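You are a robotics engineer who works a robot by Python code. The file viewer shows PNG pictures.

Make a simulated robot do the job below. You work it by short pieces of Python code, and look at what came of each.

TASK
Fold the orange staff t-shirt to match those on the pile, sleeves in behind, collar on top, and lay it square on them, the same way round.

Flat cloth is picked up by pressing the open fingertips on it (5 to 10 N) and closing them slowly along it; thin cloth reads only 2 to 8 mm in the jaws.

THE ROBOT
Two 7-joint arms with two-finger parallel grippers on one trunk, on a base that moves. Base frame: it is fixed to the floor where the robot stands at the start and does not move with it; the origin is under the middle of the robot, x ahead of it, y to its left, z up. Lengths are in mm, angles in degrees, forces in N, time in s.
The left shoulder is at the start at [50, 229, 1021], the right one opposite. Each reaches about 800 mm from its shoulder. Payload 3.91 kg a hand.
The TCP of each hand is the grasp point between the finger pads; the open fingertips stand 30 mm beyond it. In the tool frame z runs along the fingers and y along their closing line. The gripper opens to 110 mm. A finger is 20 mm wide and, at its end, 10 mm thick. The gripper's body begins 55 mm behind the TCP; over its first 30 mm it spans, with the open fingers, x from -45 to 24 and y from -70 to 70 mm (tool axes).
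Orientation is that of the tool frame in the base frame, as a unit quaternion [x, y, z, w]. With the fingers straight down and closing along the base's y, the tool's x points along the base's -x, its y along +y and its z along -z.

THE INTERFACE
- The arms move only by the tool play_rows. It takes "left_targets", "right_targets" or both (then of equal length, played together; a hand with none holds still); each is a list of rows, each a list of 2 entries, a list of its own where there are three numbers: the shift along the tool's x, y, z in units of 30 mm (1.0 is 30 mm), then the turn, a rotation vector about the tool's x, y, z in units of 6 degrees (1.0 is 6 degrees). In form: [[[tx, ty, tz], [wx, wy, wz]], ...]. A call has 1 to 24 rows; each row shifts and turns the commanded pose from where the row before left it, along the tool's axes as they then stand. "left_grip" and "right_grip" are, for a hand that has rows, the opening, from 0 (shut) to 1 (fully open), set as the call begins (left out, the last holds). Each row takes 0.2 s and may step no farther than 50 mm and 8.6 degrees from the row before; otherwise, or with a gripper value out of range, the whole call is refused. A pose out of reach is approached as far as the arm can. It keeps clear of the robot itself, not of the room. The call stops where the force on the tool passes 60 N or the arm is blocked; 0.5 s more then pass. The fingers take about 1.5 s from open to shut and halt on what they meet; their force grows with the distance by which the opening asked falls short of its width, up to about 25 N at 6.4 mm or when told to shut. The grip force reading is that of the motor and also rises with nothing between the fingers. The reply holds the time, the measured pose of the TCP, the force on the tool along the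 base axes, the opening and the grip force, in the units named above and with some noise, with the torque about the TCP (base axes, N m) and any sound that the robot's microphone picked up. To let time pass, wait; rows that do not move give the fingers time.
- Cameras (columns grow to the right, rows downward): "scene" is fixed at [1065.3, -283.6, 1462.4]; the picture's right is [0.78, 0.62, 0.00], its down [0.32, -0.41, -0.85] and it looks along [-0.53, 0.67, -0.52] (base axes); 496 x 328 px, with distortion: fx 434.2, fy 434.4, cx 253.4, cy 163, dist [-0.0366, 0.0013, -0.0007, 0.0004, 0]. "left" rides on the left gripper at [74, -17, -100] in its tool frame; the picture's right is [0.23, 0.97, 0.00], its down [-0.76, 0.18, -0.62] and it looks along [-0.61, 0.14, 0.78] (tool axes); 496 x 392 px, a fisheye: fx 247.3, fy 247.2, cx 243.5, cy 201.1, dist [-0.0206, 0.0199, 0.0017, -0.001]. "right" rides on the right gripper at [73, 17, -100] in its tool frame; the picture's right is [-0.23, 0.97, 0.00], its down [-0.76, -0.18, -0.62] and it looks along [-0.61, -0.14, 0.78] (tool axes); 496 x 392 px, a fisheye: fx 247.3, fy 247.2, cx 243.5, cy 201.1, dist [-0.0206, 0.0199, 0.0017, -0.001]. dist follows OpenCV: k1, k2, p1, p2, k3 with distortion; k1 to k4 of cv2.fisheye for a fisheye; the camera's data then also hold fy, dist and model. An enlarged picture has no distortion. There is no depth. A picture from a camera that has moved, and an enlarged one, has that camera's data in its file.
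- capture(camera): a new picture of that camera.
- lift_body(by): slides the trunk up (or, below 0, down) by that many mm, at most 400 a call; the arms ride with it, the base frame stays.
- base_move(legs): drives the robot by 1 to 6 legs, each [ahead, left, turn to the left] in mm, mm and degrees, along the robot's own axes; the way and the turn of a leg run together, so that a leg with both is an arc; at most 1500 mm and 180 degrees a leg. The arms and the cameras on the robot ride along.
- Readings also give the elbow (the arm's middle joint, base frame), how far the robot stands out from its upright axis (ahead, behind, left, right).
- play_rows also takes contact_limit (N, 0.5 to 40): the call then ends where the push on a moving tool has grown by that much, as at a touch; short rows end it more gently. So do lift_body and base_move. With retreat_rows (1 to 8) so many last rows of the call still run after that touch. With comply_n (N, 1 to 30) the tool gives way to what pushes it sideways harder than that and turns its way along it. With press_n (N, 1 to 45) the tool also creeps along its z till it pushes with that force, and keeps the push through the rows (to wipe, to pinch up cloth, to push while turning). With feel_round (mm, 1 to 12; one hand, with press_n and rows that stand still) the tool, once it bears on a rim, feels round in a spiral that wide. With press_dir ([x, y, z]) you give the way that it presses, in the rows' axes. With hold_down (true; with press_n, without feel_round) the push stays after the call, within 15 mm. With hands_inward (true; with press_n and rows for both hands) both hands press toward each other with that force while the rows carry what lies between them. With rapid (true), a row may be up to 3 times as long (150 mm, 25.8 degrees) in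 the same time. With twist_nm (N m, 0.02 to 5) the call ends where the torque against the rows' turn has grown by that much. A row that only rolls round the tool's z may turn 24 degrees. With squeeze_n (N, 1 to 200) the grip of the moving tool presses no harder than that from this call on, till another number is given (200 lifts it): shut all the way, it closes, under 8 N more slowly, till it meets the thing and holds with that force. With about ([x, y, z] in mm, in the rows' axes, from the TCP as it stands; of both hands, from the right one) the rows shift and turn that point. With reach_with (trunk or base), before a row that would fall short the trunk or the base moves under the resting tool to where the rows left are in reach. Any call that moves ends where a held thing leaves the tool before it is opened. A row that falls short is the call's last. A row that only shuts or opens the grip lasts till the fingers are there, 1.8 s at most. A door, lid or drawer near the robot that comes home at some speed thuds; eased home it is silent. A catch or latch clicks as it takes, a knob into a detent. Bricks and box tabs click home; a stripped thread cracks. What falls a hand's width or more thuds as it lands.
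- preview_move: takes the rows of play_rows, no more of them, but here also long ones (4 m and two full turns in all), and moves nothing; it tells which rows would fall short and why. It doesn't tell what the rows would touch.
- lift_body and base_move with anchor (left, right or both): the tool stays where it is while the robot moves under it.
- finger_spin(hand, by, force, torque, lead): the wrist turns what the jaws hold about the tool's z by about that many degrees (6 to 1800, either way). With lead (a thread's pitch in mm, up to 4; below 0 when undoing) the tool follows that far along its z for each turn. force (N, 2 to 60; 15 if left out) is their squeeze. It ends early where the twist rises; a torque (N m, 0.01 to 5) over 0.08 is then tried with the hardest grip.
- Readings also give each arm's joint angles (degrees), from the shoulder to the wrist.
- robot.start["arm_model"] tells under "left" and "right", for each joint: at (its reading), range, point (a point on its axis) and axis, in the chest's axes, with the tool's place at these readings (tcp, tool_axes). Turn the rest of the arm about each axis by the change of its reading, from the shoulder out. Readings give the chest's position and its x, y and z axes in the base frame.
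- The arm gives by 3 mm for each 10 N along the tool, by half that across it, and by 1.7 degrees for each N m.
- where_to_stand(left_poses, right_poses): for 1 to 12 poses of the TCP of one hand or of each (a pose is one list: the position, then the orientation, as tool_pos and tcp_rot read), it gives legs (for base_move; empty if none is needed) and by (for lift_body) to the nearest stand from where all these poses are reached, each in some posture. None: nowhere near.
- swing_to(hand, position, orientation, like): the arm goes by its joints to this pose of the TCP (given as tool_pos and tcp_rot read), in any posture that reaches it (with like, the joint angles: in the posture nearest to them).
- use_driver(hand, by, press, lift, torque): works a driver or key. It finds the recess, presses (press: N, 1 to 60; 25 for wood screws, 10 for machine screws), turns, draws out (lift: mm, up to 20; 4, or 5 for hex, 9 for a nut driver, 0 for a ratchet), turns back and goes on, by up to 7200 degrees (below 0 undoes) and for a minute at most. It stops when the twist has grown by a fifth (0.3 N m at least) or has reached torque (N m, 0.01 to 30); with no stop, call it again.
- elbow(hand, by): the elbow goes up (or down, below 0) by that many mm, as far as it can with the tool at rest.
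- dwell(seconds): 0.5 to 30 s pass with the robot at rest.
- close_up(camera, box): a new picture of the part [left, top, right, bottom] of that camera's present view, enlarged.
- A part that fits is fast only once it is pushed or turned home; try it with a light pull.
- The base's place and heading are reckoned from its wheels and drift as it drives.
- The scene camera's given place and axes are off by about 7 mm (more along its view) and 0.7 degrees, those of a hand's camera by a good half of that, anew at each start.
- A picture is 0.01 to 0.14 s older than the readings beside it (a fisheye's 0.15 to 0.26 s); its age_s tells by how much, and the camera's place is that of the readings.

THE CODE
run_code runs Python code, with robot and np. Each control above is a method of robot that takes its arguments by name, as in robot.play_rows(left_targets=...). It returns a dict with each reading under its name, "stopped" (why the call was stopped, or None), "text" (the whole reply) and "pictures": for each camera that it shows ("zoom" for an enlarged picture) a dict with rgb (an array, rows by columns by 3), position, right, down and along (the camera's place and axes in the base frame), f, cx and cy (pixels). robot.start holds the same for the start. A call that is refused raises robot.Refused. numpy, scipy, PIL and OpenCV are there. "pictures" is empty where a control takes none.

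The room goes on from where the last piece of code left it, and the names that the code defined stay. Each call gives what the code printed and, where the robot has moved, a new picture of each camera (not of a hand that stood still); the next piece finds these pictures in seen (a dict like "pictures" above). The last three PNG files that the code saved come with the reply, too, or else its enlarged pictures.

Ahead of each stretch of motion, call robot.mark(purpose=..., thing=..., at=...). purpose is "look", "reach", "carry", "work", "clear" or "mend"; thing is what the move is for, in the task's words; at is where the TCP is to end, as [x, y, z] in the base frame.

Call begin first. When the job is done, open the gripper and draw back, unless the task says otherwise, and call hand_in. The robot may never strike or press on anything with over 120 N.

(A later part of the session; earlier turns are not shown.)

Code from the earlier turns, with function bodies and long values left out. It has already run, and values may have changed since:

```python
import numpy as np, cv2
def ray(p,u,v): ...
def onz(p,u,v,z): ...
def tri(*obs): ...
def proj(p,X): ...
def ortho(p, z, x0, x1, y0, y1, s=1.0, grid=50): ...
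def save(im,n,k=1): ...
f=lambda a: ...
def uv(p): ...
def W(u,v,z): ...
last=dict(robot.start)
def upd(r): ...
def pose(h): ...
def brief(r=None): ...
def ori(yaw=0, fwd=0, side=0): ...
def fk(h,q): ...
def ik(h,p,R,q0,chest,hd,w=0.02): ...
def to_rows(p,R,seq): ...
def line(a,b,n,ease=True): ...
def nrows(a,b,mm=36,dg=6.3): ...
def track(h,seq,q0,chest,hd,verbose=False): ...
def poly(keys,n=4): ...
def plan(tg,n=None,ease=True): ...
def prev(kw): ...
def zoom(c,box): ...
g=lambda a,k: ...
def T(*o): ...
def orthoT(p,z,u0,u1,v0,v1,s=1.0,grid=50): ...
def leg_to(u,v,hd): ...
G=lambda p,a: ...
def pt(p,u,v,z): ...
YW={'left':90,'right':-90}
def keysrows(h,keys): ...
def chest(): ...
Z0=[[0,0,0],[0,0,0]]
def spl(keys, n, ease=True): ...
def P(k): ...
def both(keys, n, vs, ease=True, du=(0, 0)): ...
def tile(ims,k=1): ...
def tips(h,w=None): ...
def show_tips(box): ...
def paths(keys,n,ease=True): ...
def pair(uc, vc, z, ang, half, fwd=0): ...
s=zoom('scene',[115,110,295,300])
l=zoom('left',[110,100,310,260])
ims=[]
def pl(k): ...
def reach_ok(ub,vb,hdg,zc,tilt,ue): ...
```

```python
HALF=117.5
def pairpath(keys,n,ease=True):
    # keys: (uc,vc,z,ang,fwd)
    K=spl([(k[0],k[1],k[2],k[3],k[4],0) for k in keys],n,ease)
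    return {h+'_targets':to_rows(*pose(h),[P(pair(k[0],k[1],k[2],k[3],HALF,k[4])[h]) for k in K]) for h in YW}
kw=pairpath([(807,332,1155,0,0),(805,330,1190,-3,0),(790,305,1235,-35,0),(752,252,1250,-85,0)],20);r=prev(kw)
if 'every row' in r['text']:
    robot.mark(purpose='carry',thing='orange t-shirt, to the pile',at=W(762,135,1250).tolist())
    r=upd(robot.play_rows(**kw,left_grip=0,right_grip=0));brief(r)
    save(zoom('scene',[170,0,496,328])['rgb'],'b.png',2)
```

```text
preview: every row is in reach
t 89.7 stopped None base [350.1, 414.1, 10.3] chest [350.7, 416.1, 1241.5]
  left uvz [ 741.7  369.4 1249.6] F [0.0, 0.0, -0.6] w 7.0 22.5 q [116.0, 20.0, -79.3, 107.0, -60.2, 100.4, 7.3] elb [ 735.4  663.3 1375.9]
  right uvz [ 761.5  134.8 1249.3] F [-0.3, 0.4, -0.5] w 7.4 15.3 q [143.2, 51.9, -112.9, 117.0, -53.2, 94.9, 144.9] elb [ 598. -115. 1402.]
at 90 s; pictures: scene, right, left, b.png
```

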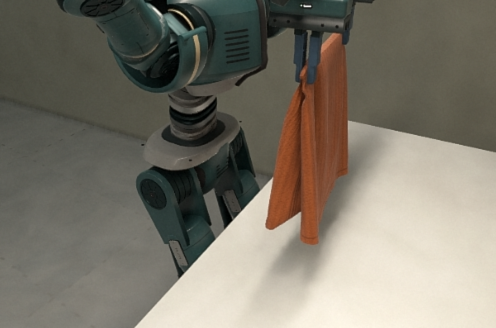

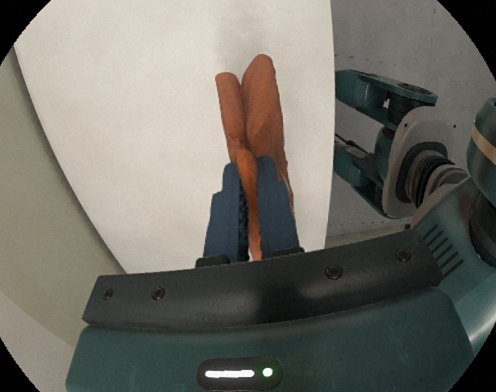

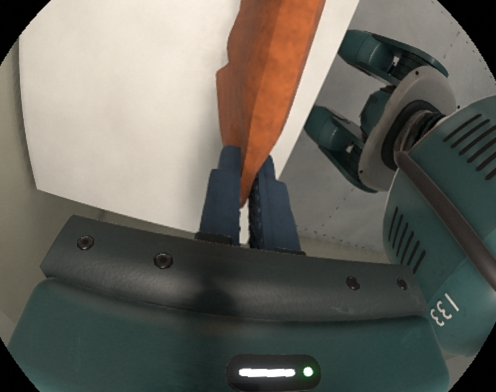

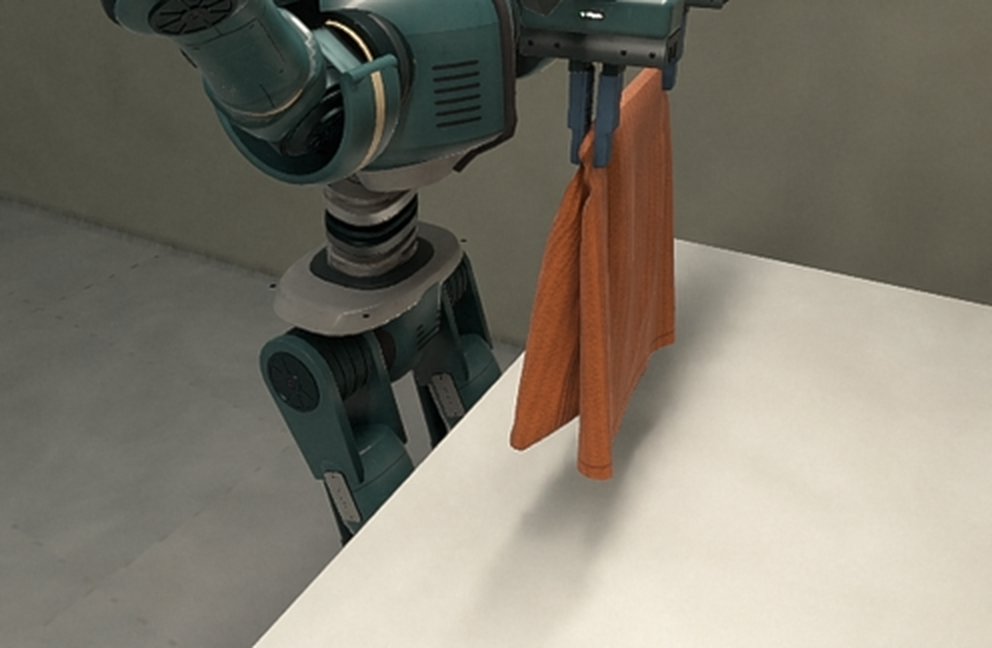

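```python
P16={c:robot.capture(camera=c)['pictures'][c] for c in('left','right','scene')}
s=zoom('scene',[245,130,365,255]);rz=zoom('right',[195,40,315,170]);lz=zoom('left',[190,0,340,170])
save(s['rgb'],'a.png',2);save(tile([rz['rgb'],lz['rgb']]),'b.png',1.6)
print('hem right corner',T((P16['scene'],310,243),(P16['right'],226,74)))
print('shoulder right corner',T((P16['scene'],270,228),(P16['right'],263,56)))
```

```text
hem right corner (array([795.9, 125.6, 905.2]), [5.1, 5.1])
shoulder right corner (array([727.6,  97.4, 936.6]), [2.6, 2.6])
at 91 s; pictures: a.png, b.png
```

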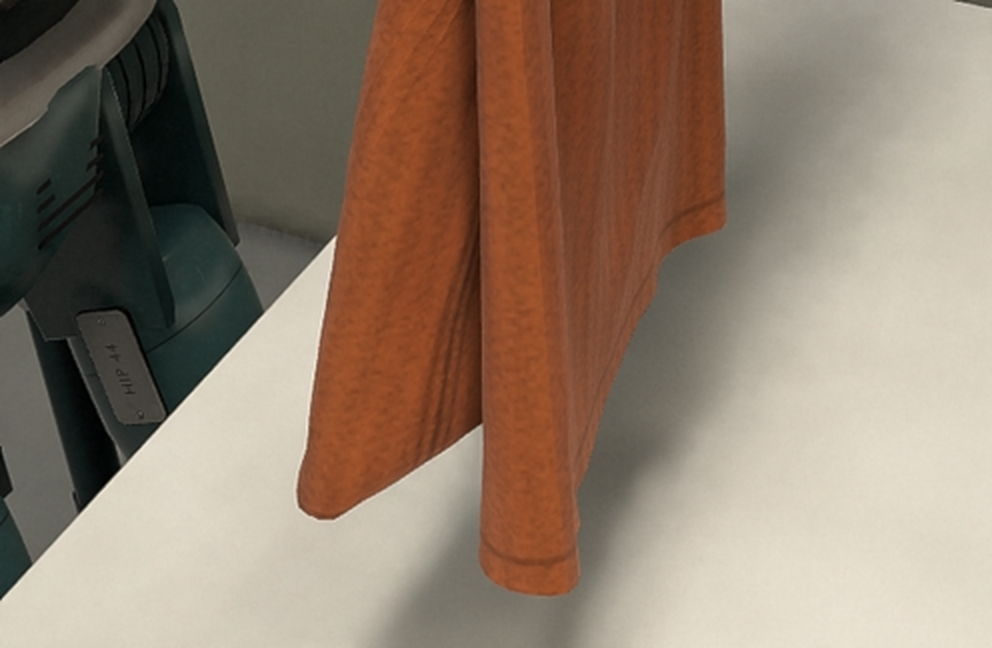

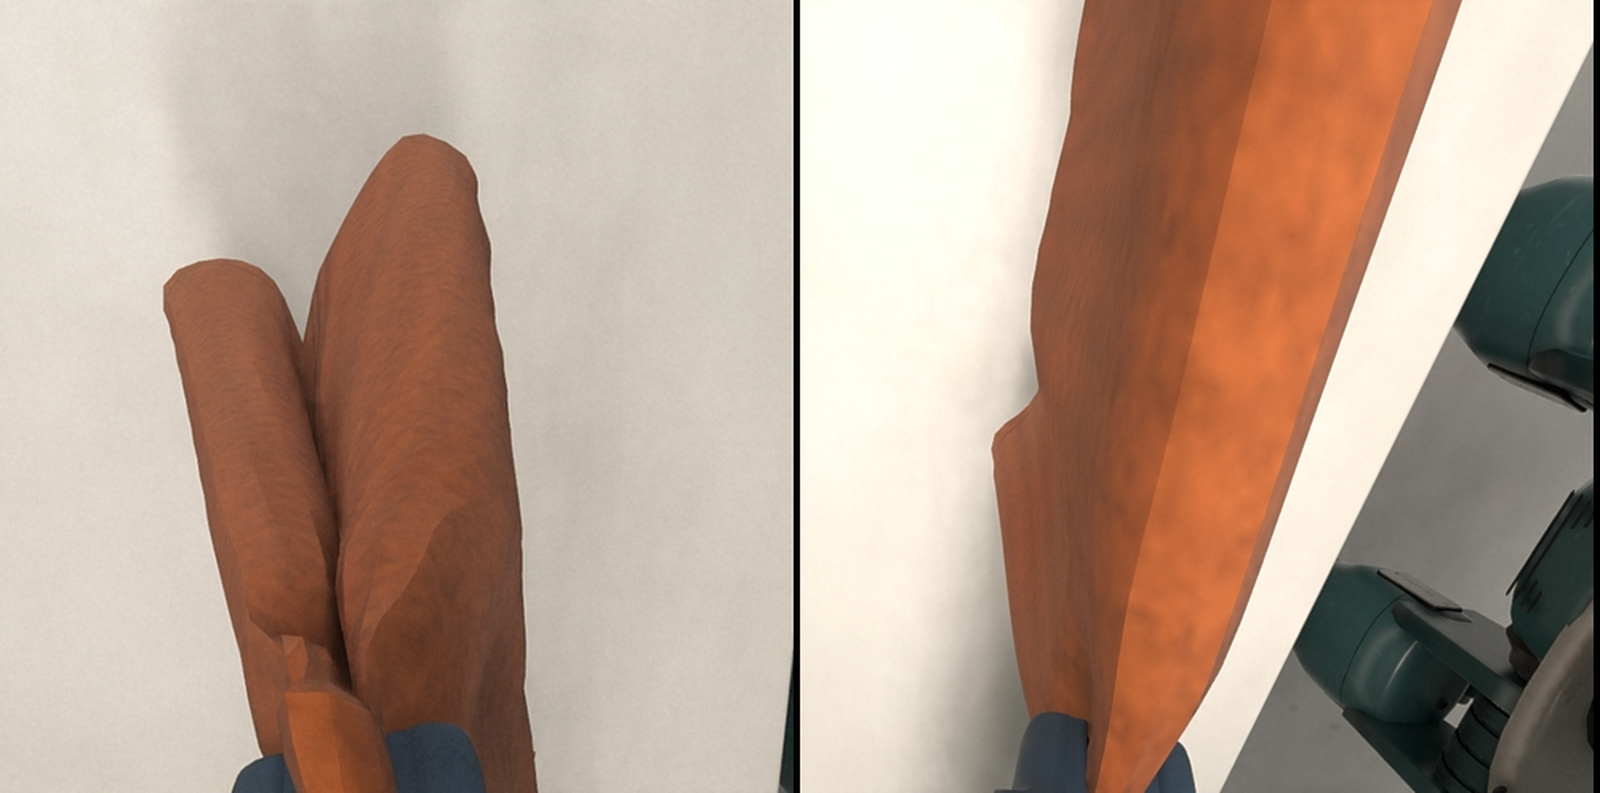

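```python
lg=leg_to(308,-360,5.3);print(lg)
robot.mark(purpose='carry',thing='orange t-shirt, to the pile',at=W(632,-600,1250).tolist())
r=upd(robot.base_move(legs=[lg]));brief(r)
r=upd(robot.dwell(seconds=0.6));brief(r)
P17={c:robot.capture(camera=c)['pictures'][c] for c in('left','right','scene')}
a=orthoT(P17['right'],860,540,1100,-720,-260,1.6);b=orthoT(P17['left'],860,540,1100,-720,-260,1.6)
save(np.hstack([b,a]),'a.png')
```

```text
[-79.67608539250433, -709.2022627068187, -5.000000000000001]
t 98.4 stopped None base [369.0, -299.8, 4.8] chest [366.2, -303.2, 1241.5]
  left uvz [ 629.5 -373.4 1249.5] F [-0.1, 0.0, -0.7] w 7.0 22.4 q [116.0, 20.0, -79.3, 106.9, -60.3, 100.4, 7.3] elb [ 652.2  -80.8 1376.1]
  right uvz [ 625.9 -608.4 1249.8] F [-0.2, 0.6, -0.4] w 7.4 15.3 q [143.2, 51.7, -112.9, 116.8, -53.2, 95.0, 144.8] elb [ 438.9 -839.9 1401.9]
t 99.1 stopped None base [369.0, -299.9, 4.8] chest [366.2, -303.3, 1241.5]
  left uvz [ 629.4 -373.5 1249.5] F [0.2, 0.0, -0.6] w 7.0 22.5 q [116.0, 20.0, -79.3, 106.9, -60.3, 100.4, 7.3] elb [ 652.2  -80.8 1376.1]
  right uvz [ 625.8 -608.6 1249.7] F [-0.1, 0.5, -0.4] w 7.4 15.1 q [143.2, 51.7, -112.9, 116.8, -53.2, 95.0, 144.8] elb [ 438.8 -841.  1402. ]
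at 99 s; pictures: scene, right, left, a.png
```

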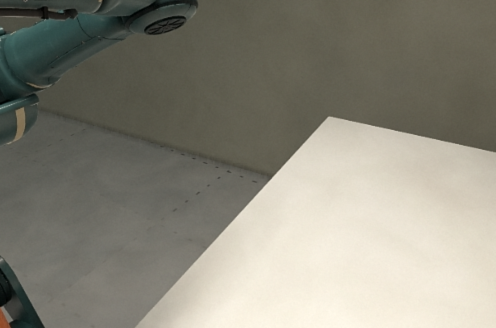

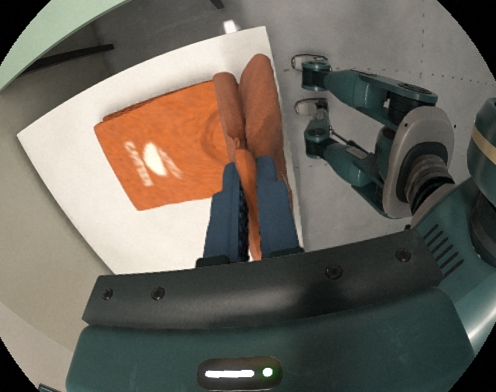

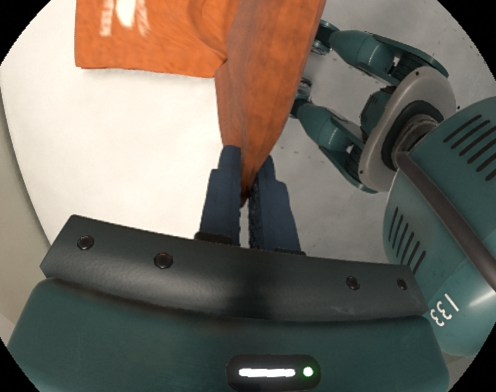

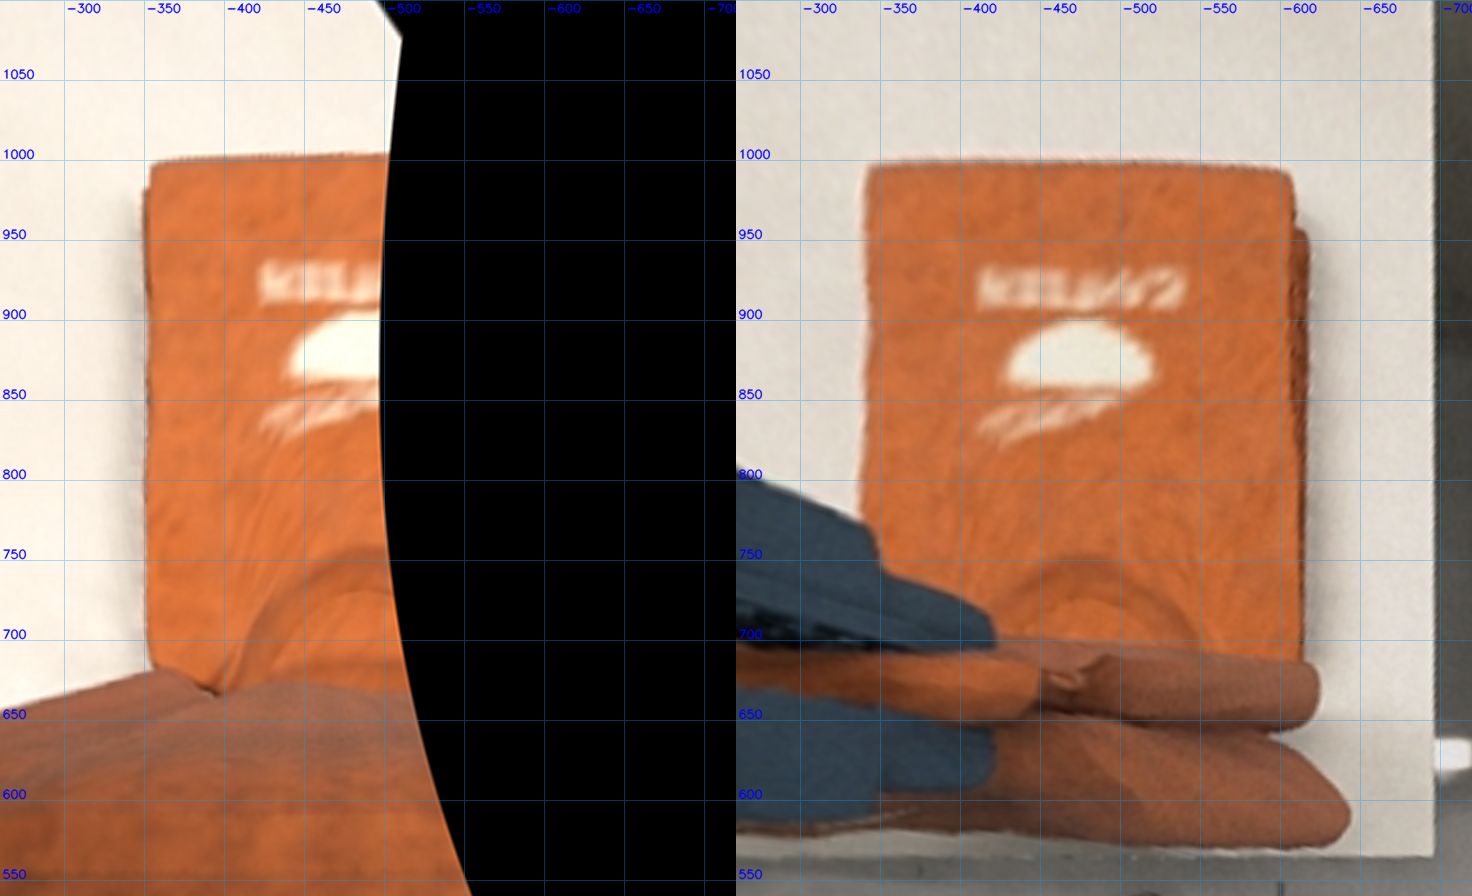

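```python
VC=-481.5
lay1=[(627.6,-491,1249.6,-90.9,0),(616,-484,1220,-90,0),(622,VC,1199,-90,0),(690,VC,1180,-90,-3),(732,VC,1154,-90,-5),(786,VC,1100,-90,-8),(830,VC,1055,-90,-10)]
kw=pairpath(lay1,20);r=prev(kw)
if 'every row' in r['text']:
    for h in kw: kw[h]=kw[h]+[Z0]
    robot.mark(purpose='carry',thing='orange t-shirt, lay it on the pile',at=W(990,VC-HALF,900).tolist())
    r=upd(robot.play_rows(**kw));brief(r)
    P18={c:robot.capture(camera=c)['pictures'][c] for c in('left','right')}
    a=orthoT(P18['right'],868,540,1100,-720,-260,1.6);b=orthoT(P18['left'],868,540,1100,-720,-260,1.6)
    save(np.hstack([b,a]),'a.png');save(zoom('right',[120,20,400,260])['rgb'],'b.png',2.2)
```

```text
preview: every row is in reach
t 103.8 stopped None base [369.0, -299.9, 4.8] chest [366.0, -303.2, 1241.7]
  left uvz [ 829.5 -363.1 1054.9] F [0.0, 0.3, 0.0] w 7.0 22.3 q [91.7, 13.7, -92.9, 66.3, -78.9, 93.6, -31.5] elb [ 688.  -117.9 1250. ]
  right uvz [ 829.5 -598.3 1054.8] F [-0.1, 0.0, -0.2] w 7.4 14.9 q [105.7, 24.0, -119.4, 67.6, -62.1, 83.6, 120.3] elb [ 602.3 -734.5 1310.8]
at 104 s; pictures: scene, right, left, a.png, b.png
```

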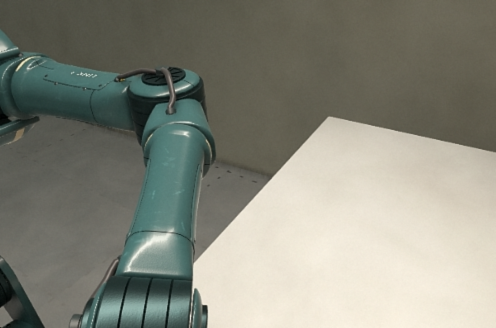

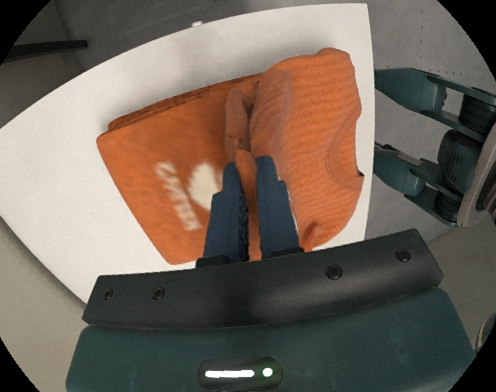

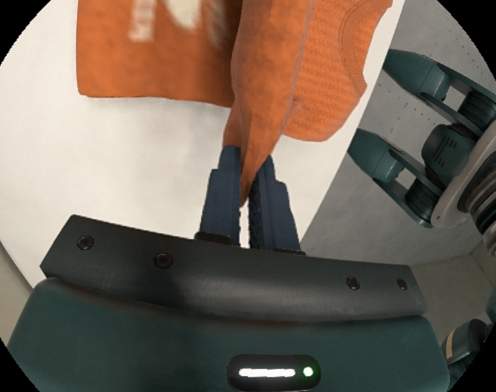

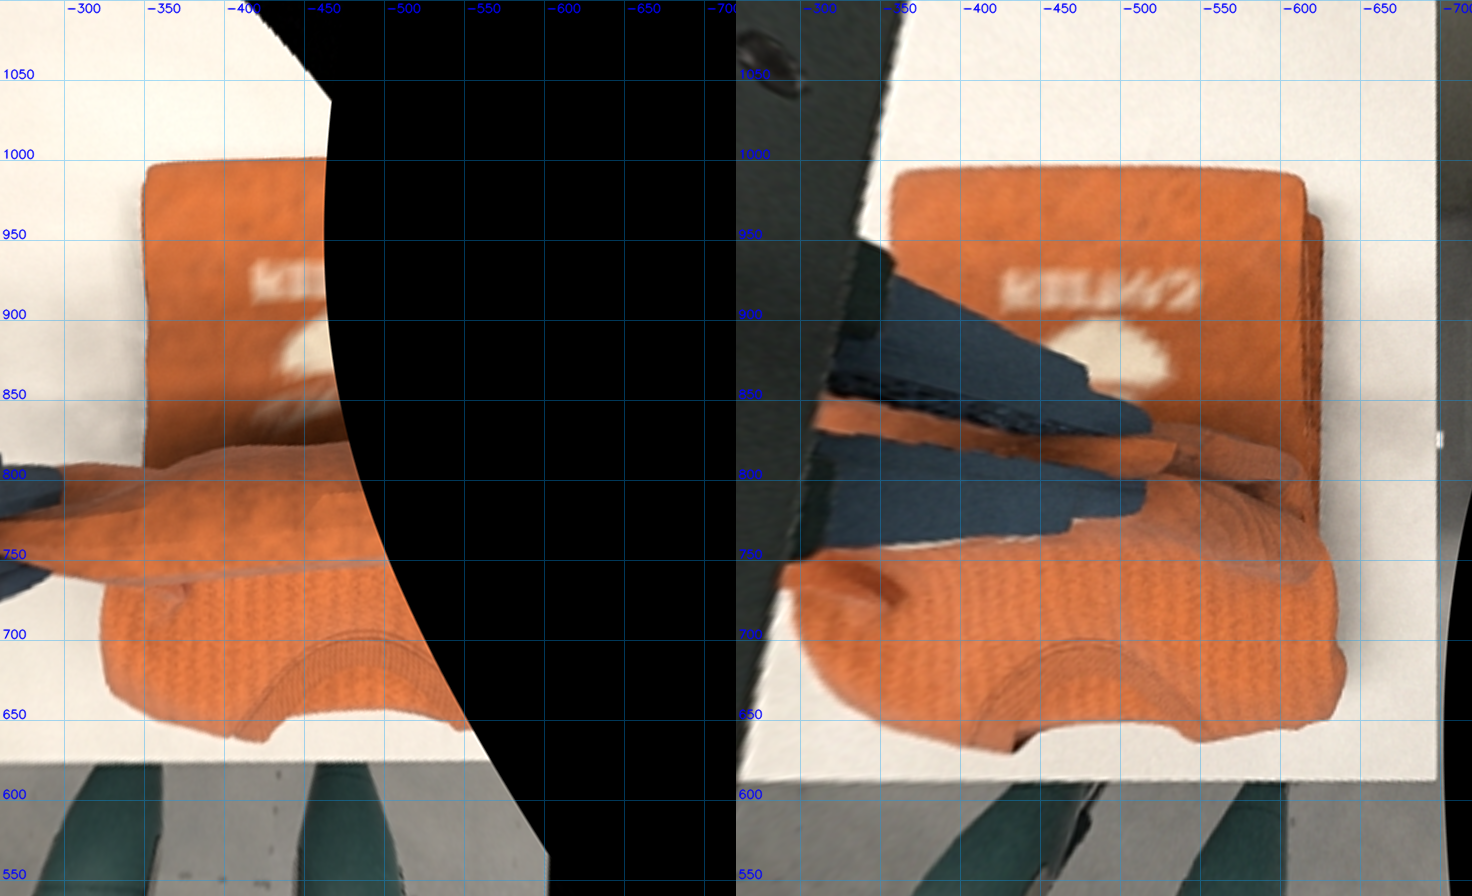

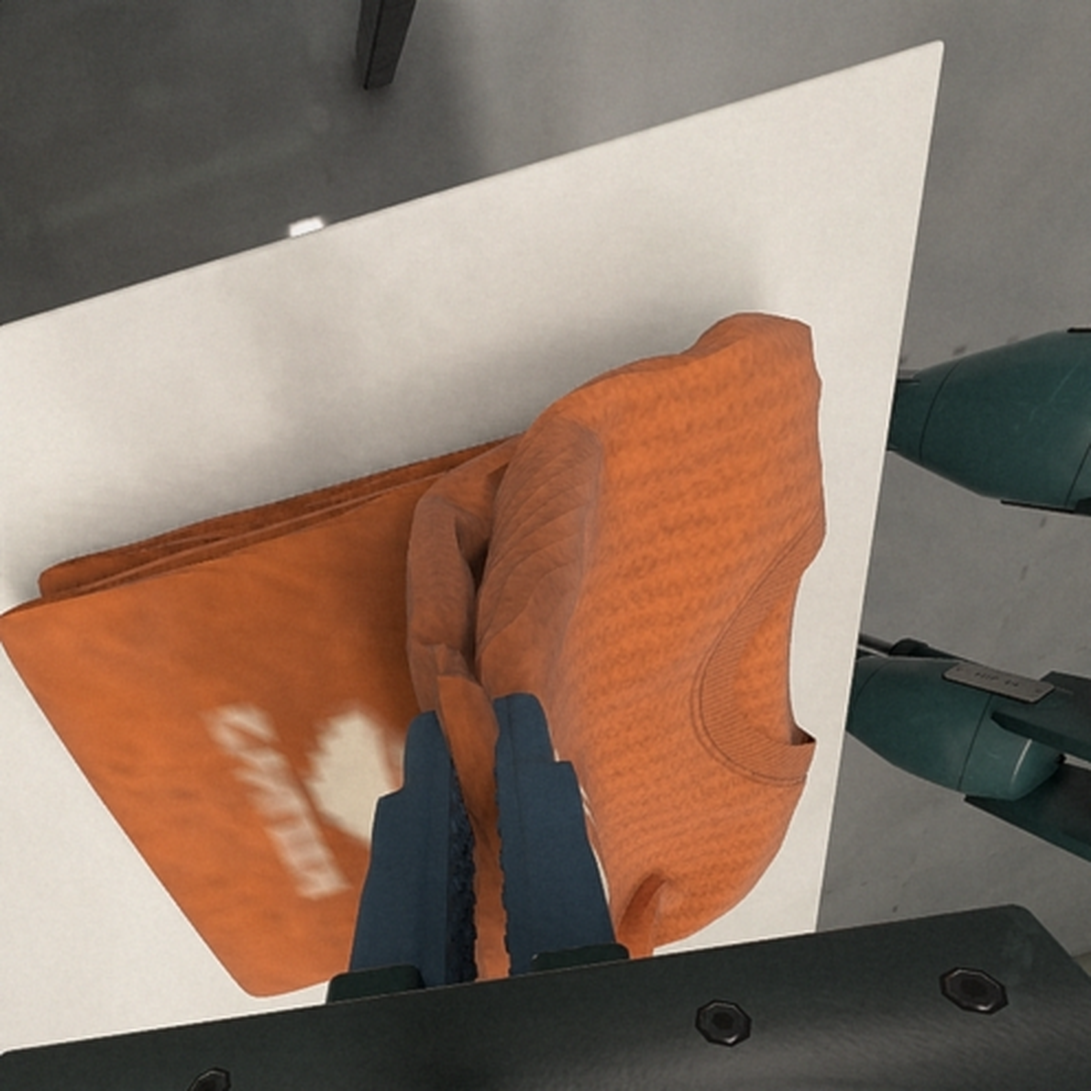

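```python
robot.mark(purpose='carry',thing='orange t-shirt, lay it on the pile',at=W(990,VC-HALF,900).tolist())
r=upd(robot.lift_body(by=-120,anchor='both'));brief(r)
if r['stopped'] is None:
    r=upd(robot.base_move(legs=[[130,0,0]],anchor='both'));brief(r)
b=last['robot x, y, heading'];print(uv([b[0],b[1],0]))
```

```text
t 106.4 stopped None base [369.0, -299.9, 4.8] chest [365.8, -303.2, 1122.0]
  left uvz [ 829.3 -363.7 1055.5] F [-0.1, 0.2, 0.2] w 7.0 22.5 q [103.2, 11.5, -89.5, 60.9, -71.4, 104.4, -32.3] elb [ 680.8 -128.9 1193.1]
  right uvz [ 830.  -599.  1056.2] F [0.0, 0.0, 0.0] w 7.4 15.6 q [116.1, 22.1, -116.8, 61.7, -56.5, 96.9, 118.1] elb [ 589.3 -722.9 1243. ]
t 109.5 stopped None base [498.5, -292.5, 4.4] chest [497.1, -292.7, 1122.0]
  left uvz [ 831.  -365.  1055.3] F [0.0, 0.2, 0.2] w 7.0 22.3 q [104.4, 24.2, -85.8, 98.3, -65.5, 99.5, -7.0] elb [ 801.4  -75.6 1196. ]
  right uvz [ 831.1 -600.  1055. ] F [-0.2, 0.3, -0.2] w 7.4 15.3 q [126.2, 39.1, -115.9, 100.9, -55.5, 90.6, 138.1] elb [ 651.4 -811.4 1264. ]
[ 438.2 -376.9    0. ]
at 110 s; pictures: scene
```

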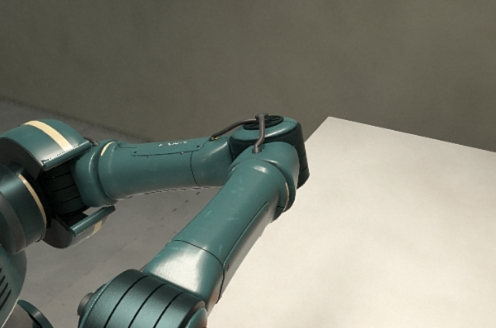

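```python
P19={c:robot.capture(camera=c)['pictures'][c] for c in('left','right')}
a=orthoT(P19['right'],865,600,1060,-700,-280,1.7);b=orthoT(P19['left'],865,600,1060,-700,-280,1.7)
save(np.hstack([b,a]),'a.png')
for tl in(-26,-22,-18):
    lay2=[(831,-482.5,1055,-90,-10),(870,-483,1015,-90,-13),(925,-483,958,-90,(tl-13)/2),(965,-483,920,-90,tl+1),(990,-483,908,-90,tl)]
    prev(pairpath(lay2,8))
```

```text
preview: every row is in reach
preview: every row is in reach
preview: every row is in reach
at 110 s; pictures: scene, a.png
```

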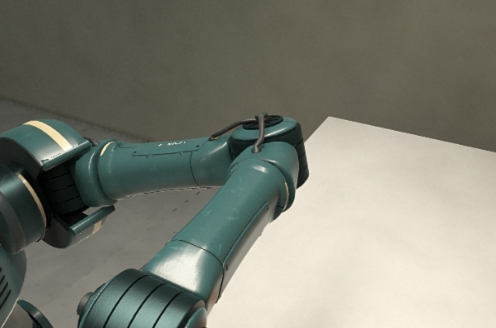

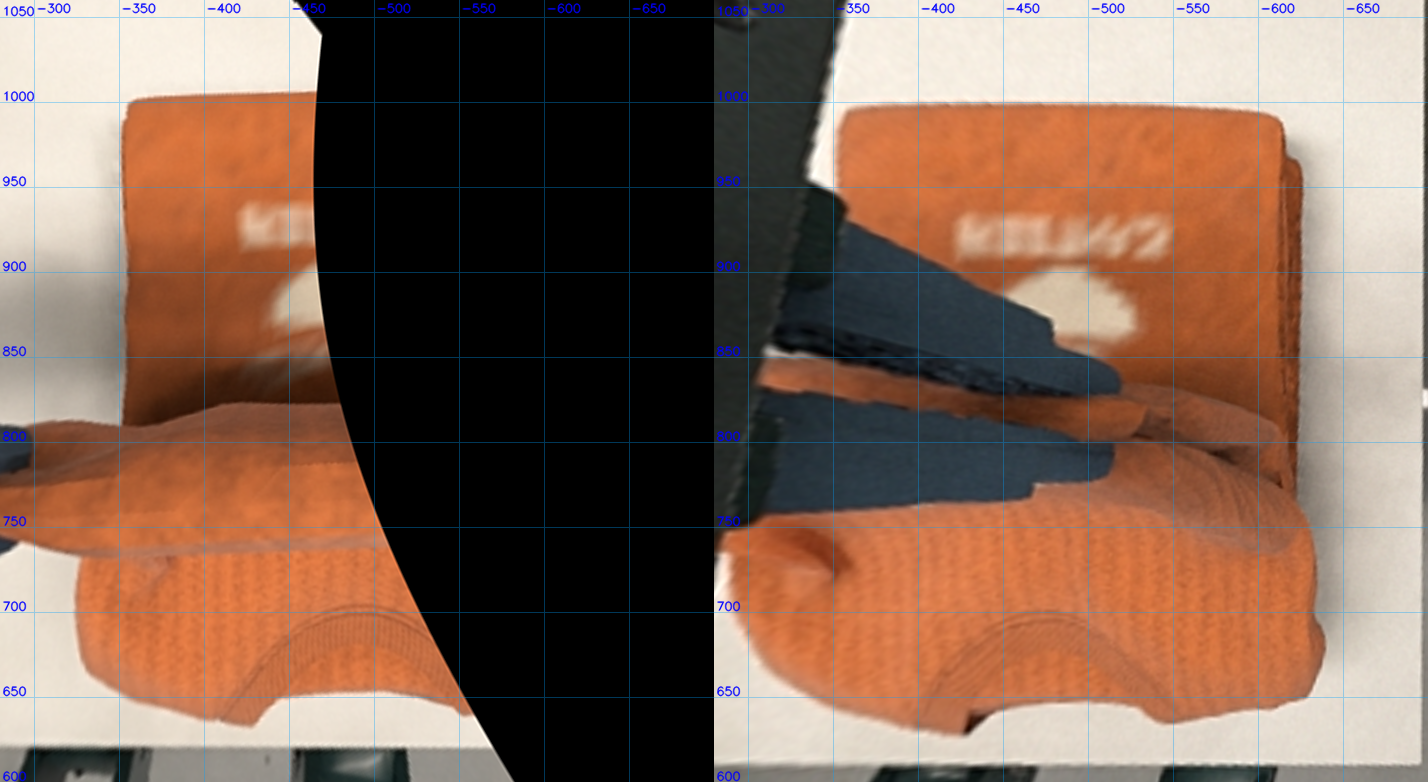

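```python
lay2=[(831,-482.5,1055,-90,-10),(872,-483,1016,-90,-14),(928,-483.5,960,-90,-20),(966,-484,922,-90,-25),(988,-484,910,-90,-26)]
kw=pairpath(lay2,15);r=prev(kw)
if 'every row' in r['text']:
    for h in kw: kw[h]=kw[h]+[Z0]
    robot.mark(purpose='carry',thing='orange t-shirt, lay it on the pile',at=W(988,-484-HALF,910).tolist())
    r=upd(robot.play_rows(**kw));brief(r)
    P20={c:robot.capture(camera=c)['pictures'][c] for c in('left','right')}
    a=orthoT(P20['right'],880,600,1060,-700,-280,1.7);b=orthoT(P20['left'],880,600,1060,-700,-280,1.7)
    save(np.hstack([b,a]),'a.png');save(zoom('right',[150,20,450,280])['rgb'],'b.png',2.2);save(zoom('left',[130,0,450,260])['rgb'],'c.png',2.2)
```

```text
preview: every row is in reach
t 113.4 stopped None base [498.2, -292.6, 4.4] chest [496.6, -292.8, 1122.0]
  left uvz [ 987.2 -366.2  909.7] F [-1.1, 0.4, 1.1] w 7.0 22.4 q [86.9, -0.3, -93.8, 29.4, -72.8, 106.1, -52.7] elb [ 814.6 -208.1 1104.1]
  right uvz [ 987.4 -601.2  910.5] F [-0.7, -0.2, -0.2] w 7.4 15.1 q [90.0, -0.2, -120.1, 15.5, -57.4, 108.0, 98.1] elb [ 771.9 -623.1 1112. ]
at 113 s; pictures: scene, right, left, a.png, b.png, c.png
```

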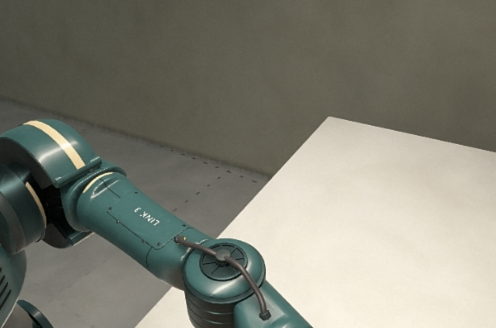

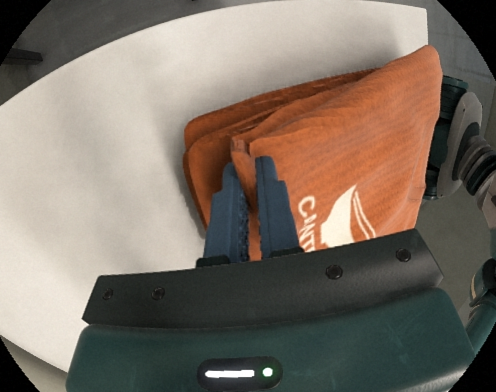

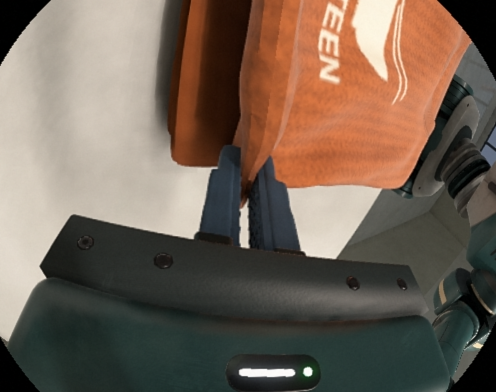

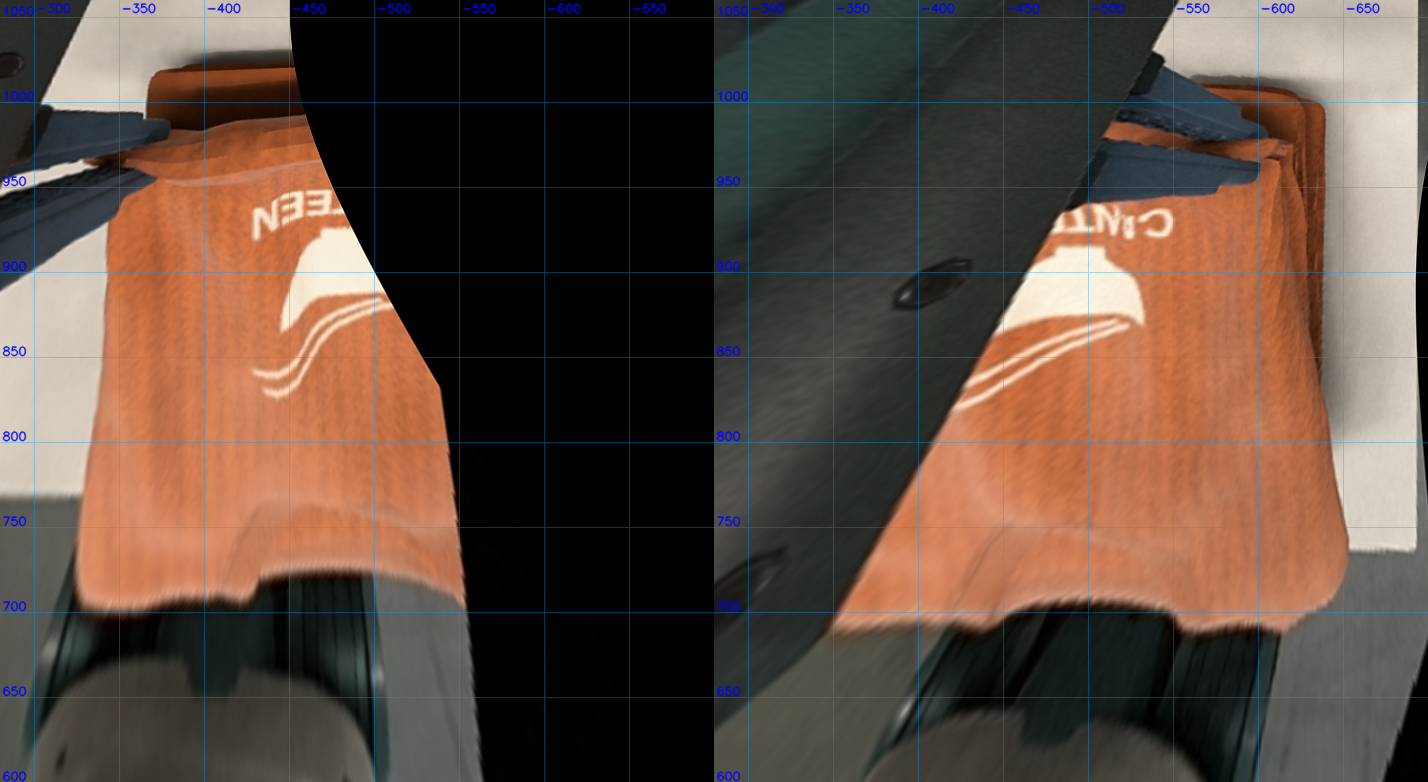

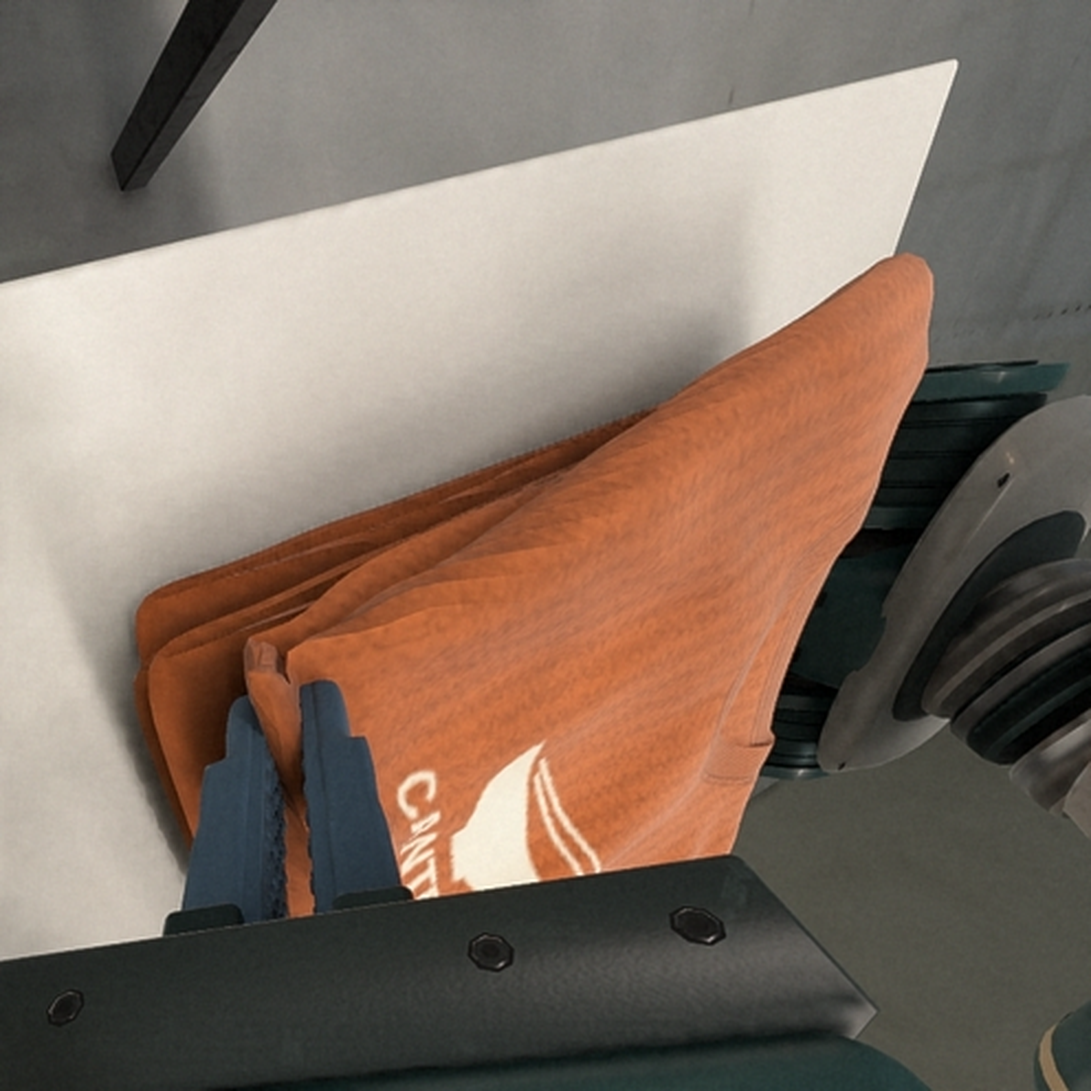

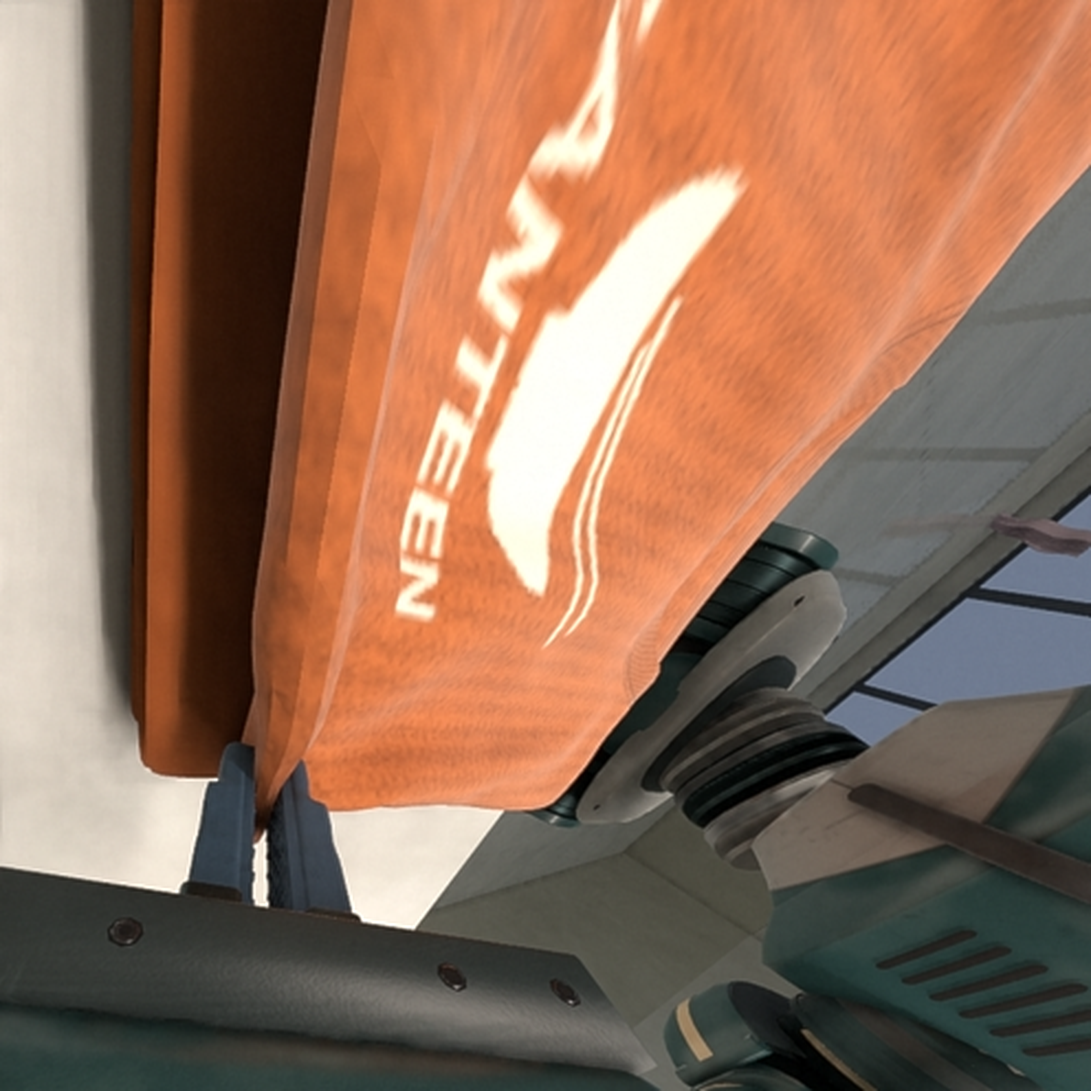

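```python
print('pile far left',T((P20['left'],173,163),pt(P19['left'],1000,-355,865),pt(P17['left'],998,-355,860)))
print('pile far right',T((P20['right'],186,152),pt(P19['right'],988,-612,865)))
for z in(850,855,860,865):
    print(z,'L edge',uv(onz(P20['left'],205,165,z)),'far L',uv(onz(P20['left'],178,100,z)),'far R',uv(onz(P20['right'],190,180,z)))
print('bowl L',T(pt(P20['left'],865,-445,880),pt(P20['right'],865,-445,880)))
for z in(880,):
    print('chopstick ends',T(pt(P20['left'],842,-430,880),pt(P20['right'],833,-428,880)))
    print('neck L',T(pt(P20['left'],712,-431,880),pt(P20['right'],692,-445,880)))
for h in YW: print(h,uv(P20[h]['position']))
```

```text
pile far left (array([1008.4, -350.5,  847.2]), [1.5, 0.7, 2.2])
pile far right (array([ 999.5, -607.7,  843.3]), [0.3, 0.3])
850 L edge [ 985.5 -347.3  850. ] far L [1010.9 -395.8  850. ] far R [1005.  -589.4  850. ]
855 L edge [ 987.6 -350.6  855. ] far L [1012.1 -397.4  855. ] far R [1005.3 -592.1  855. ]
860 L edge [ 989.7 -353.8  860. ] far L [1013.3 -398.9  860. ] far R [1005.6 -594.8  860. ]
865 L edge [ 991.9 -357.1  865. ] far L [1014.6 -400.5  865. ] far R [1006.  -597.5  865. ]
bowl L (array([ 865., -445.,  880.]), [0.0, 0.0])
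chopstick ends (array([ 835. , -429.5,  878.7]), [2.2, 2.2])
neck L (array([ 671. , -429.7,  868.9]), [2.6, 2.6])
left [1046.5 -440.2  992.6]
right [1015.5 -674.8 1008.5]
at 113 s; pictures: none, as the robot has not moved
```

```python
for tl in(-26,-24,-22,-20):
    kw=pairpath([(987.3,-483.7,910,-90,-26),(996,-483.5,901,-90,(tl-26)/2),(1002,-483.5,894,-90,tl)],4);r=prev(kw)
    if 'every row' in r['text']: break
print(tl)
if 'every row' in r['text']:
    for h in kw: kw[h]=kw[h]+[Z0]*2
    robot.mark(purpose='carry',thing='orange t-shirt, lay it on the pile',at=W(1002,-483.5-HALF,894).tolist())
    r=upd(robot.play_rows(**kw,contact_limit=6));brief(r)
    P21={c:robot.capture(camera=c)['pictures'][c] for c in('left','right')}
    a=orthoT(P21['right'],875,600,1060,-700,-280,1.7);b=orthoT(P21['left'],875,600,1060,-700,-280,1.7)
    save(np.hstack([b,a]),'a.png');save(zoom('right',[150,20,450,280])['rgb'],'b.png',2.2)
```

```text
preview: left hand would fall short: row 3 (row 3: joint 4 at its end (1 is at the shoulder); short by 4.0 mm and 0.0 degrees; no clear posture reaches the last pose from here; it does with the base 100.0 mm ahead and 0.0 to the left; it does with the tool turned by [5.0, -30.0, 0.0] degrees about the base axes; with reach_with the robot looks for a place from which the rows are in reach)
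right hand would fall short: row 2, 3, 4 (row 2: the arm is stretched; short by 9.0 mm and 0.0 degrees; no clear posture reaches the last pose from here; it does with the base 100.0 mm ahead and 0.0 to the left; it does with the tool turned by [5.0, -30.0, 0.0] degrees about the base axes; with reach_with the robot looks for a place from which the rows are in reach)
preview: right hand would fall short: row 2, 3 (row 2: joint 4 at its end (1 is at the shoulder); short by 8.0 mm and 0.0 degrees; no clear posture reaches the last pose from here; it does with the base 100.0 mm ahead and 0.0 to the left; it does with the tool turned by [5.0, -30.0, 0.0] degrees about the base axes; with reach_with the robot looks for a place from which the rows are in reach)
preview: every row is in reach
-22
t 116.1 stopped stopped in row 6 (right hand): the force on the tool changed by as much as was asked; the commanded pose now lies on the row's line, as far along as the tool got base [498.3, -292.6, 4.3] chest [495.6, -292.8, 1121.8]
  left uvz [1000.9 -366.3  896.2] F [-1.9, 0.5, 3.9] w 7.0 23.0 q [86.0, -3.9, -95.3, 21.9, -75.0, 104.0, -57.7] elb [ 810.6 -226.5 1099. ]
  right uvz [ 997.4 -601.4  899.3] F [-2.0, -1.1, 4.3] w 7.8 16.0 q [85.5, -4.6, -90.2, 4.2, -89.1, 108.1, 92.9] elb [ 771.7 -596.7 1097.1]
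at 116 s; pictures: scene, right, left, a.png, b.png
```

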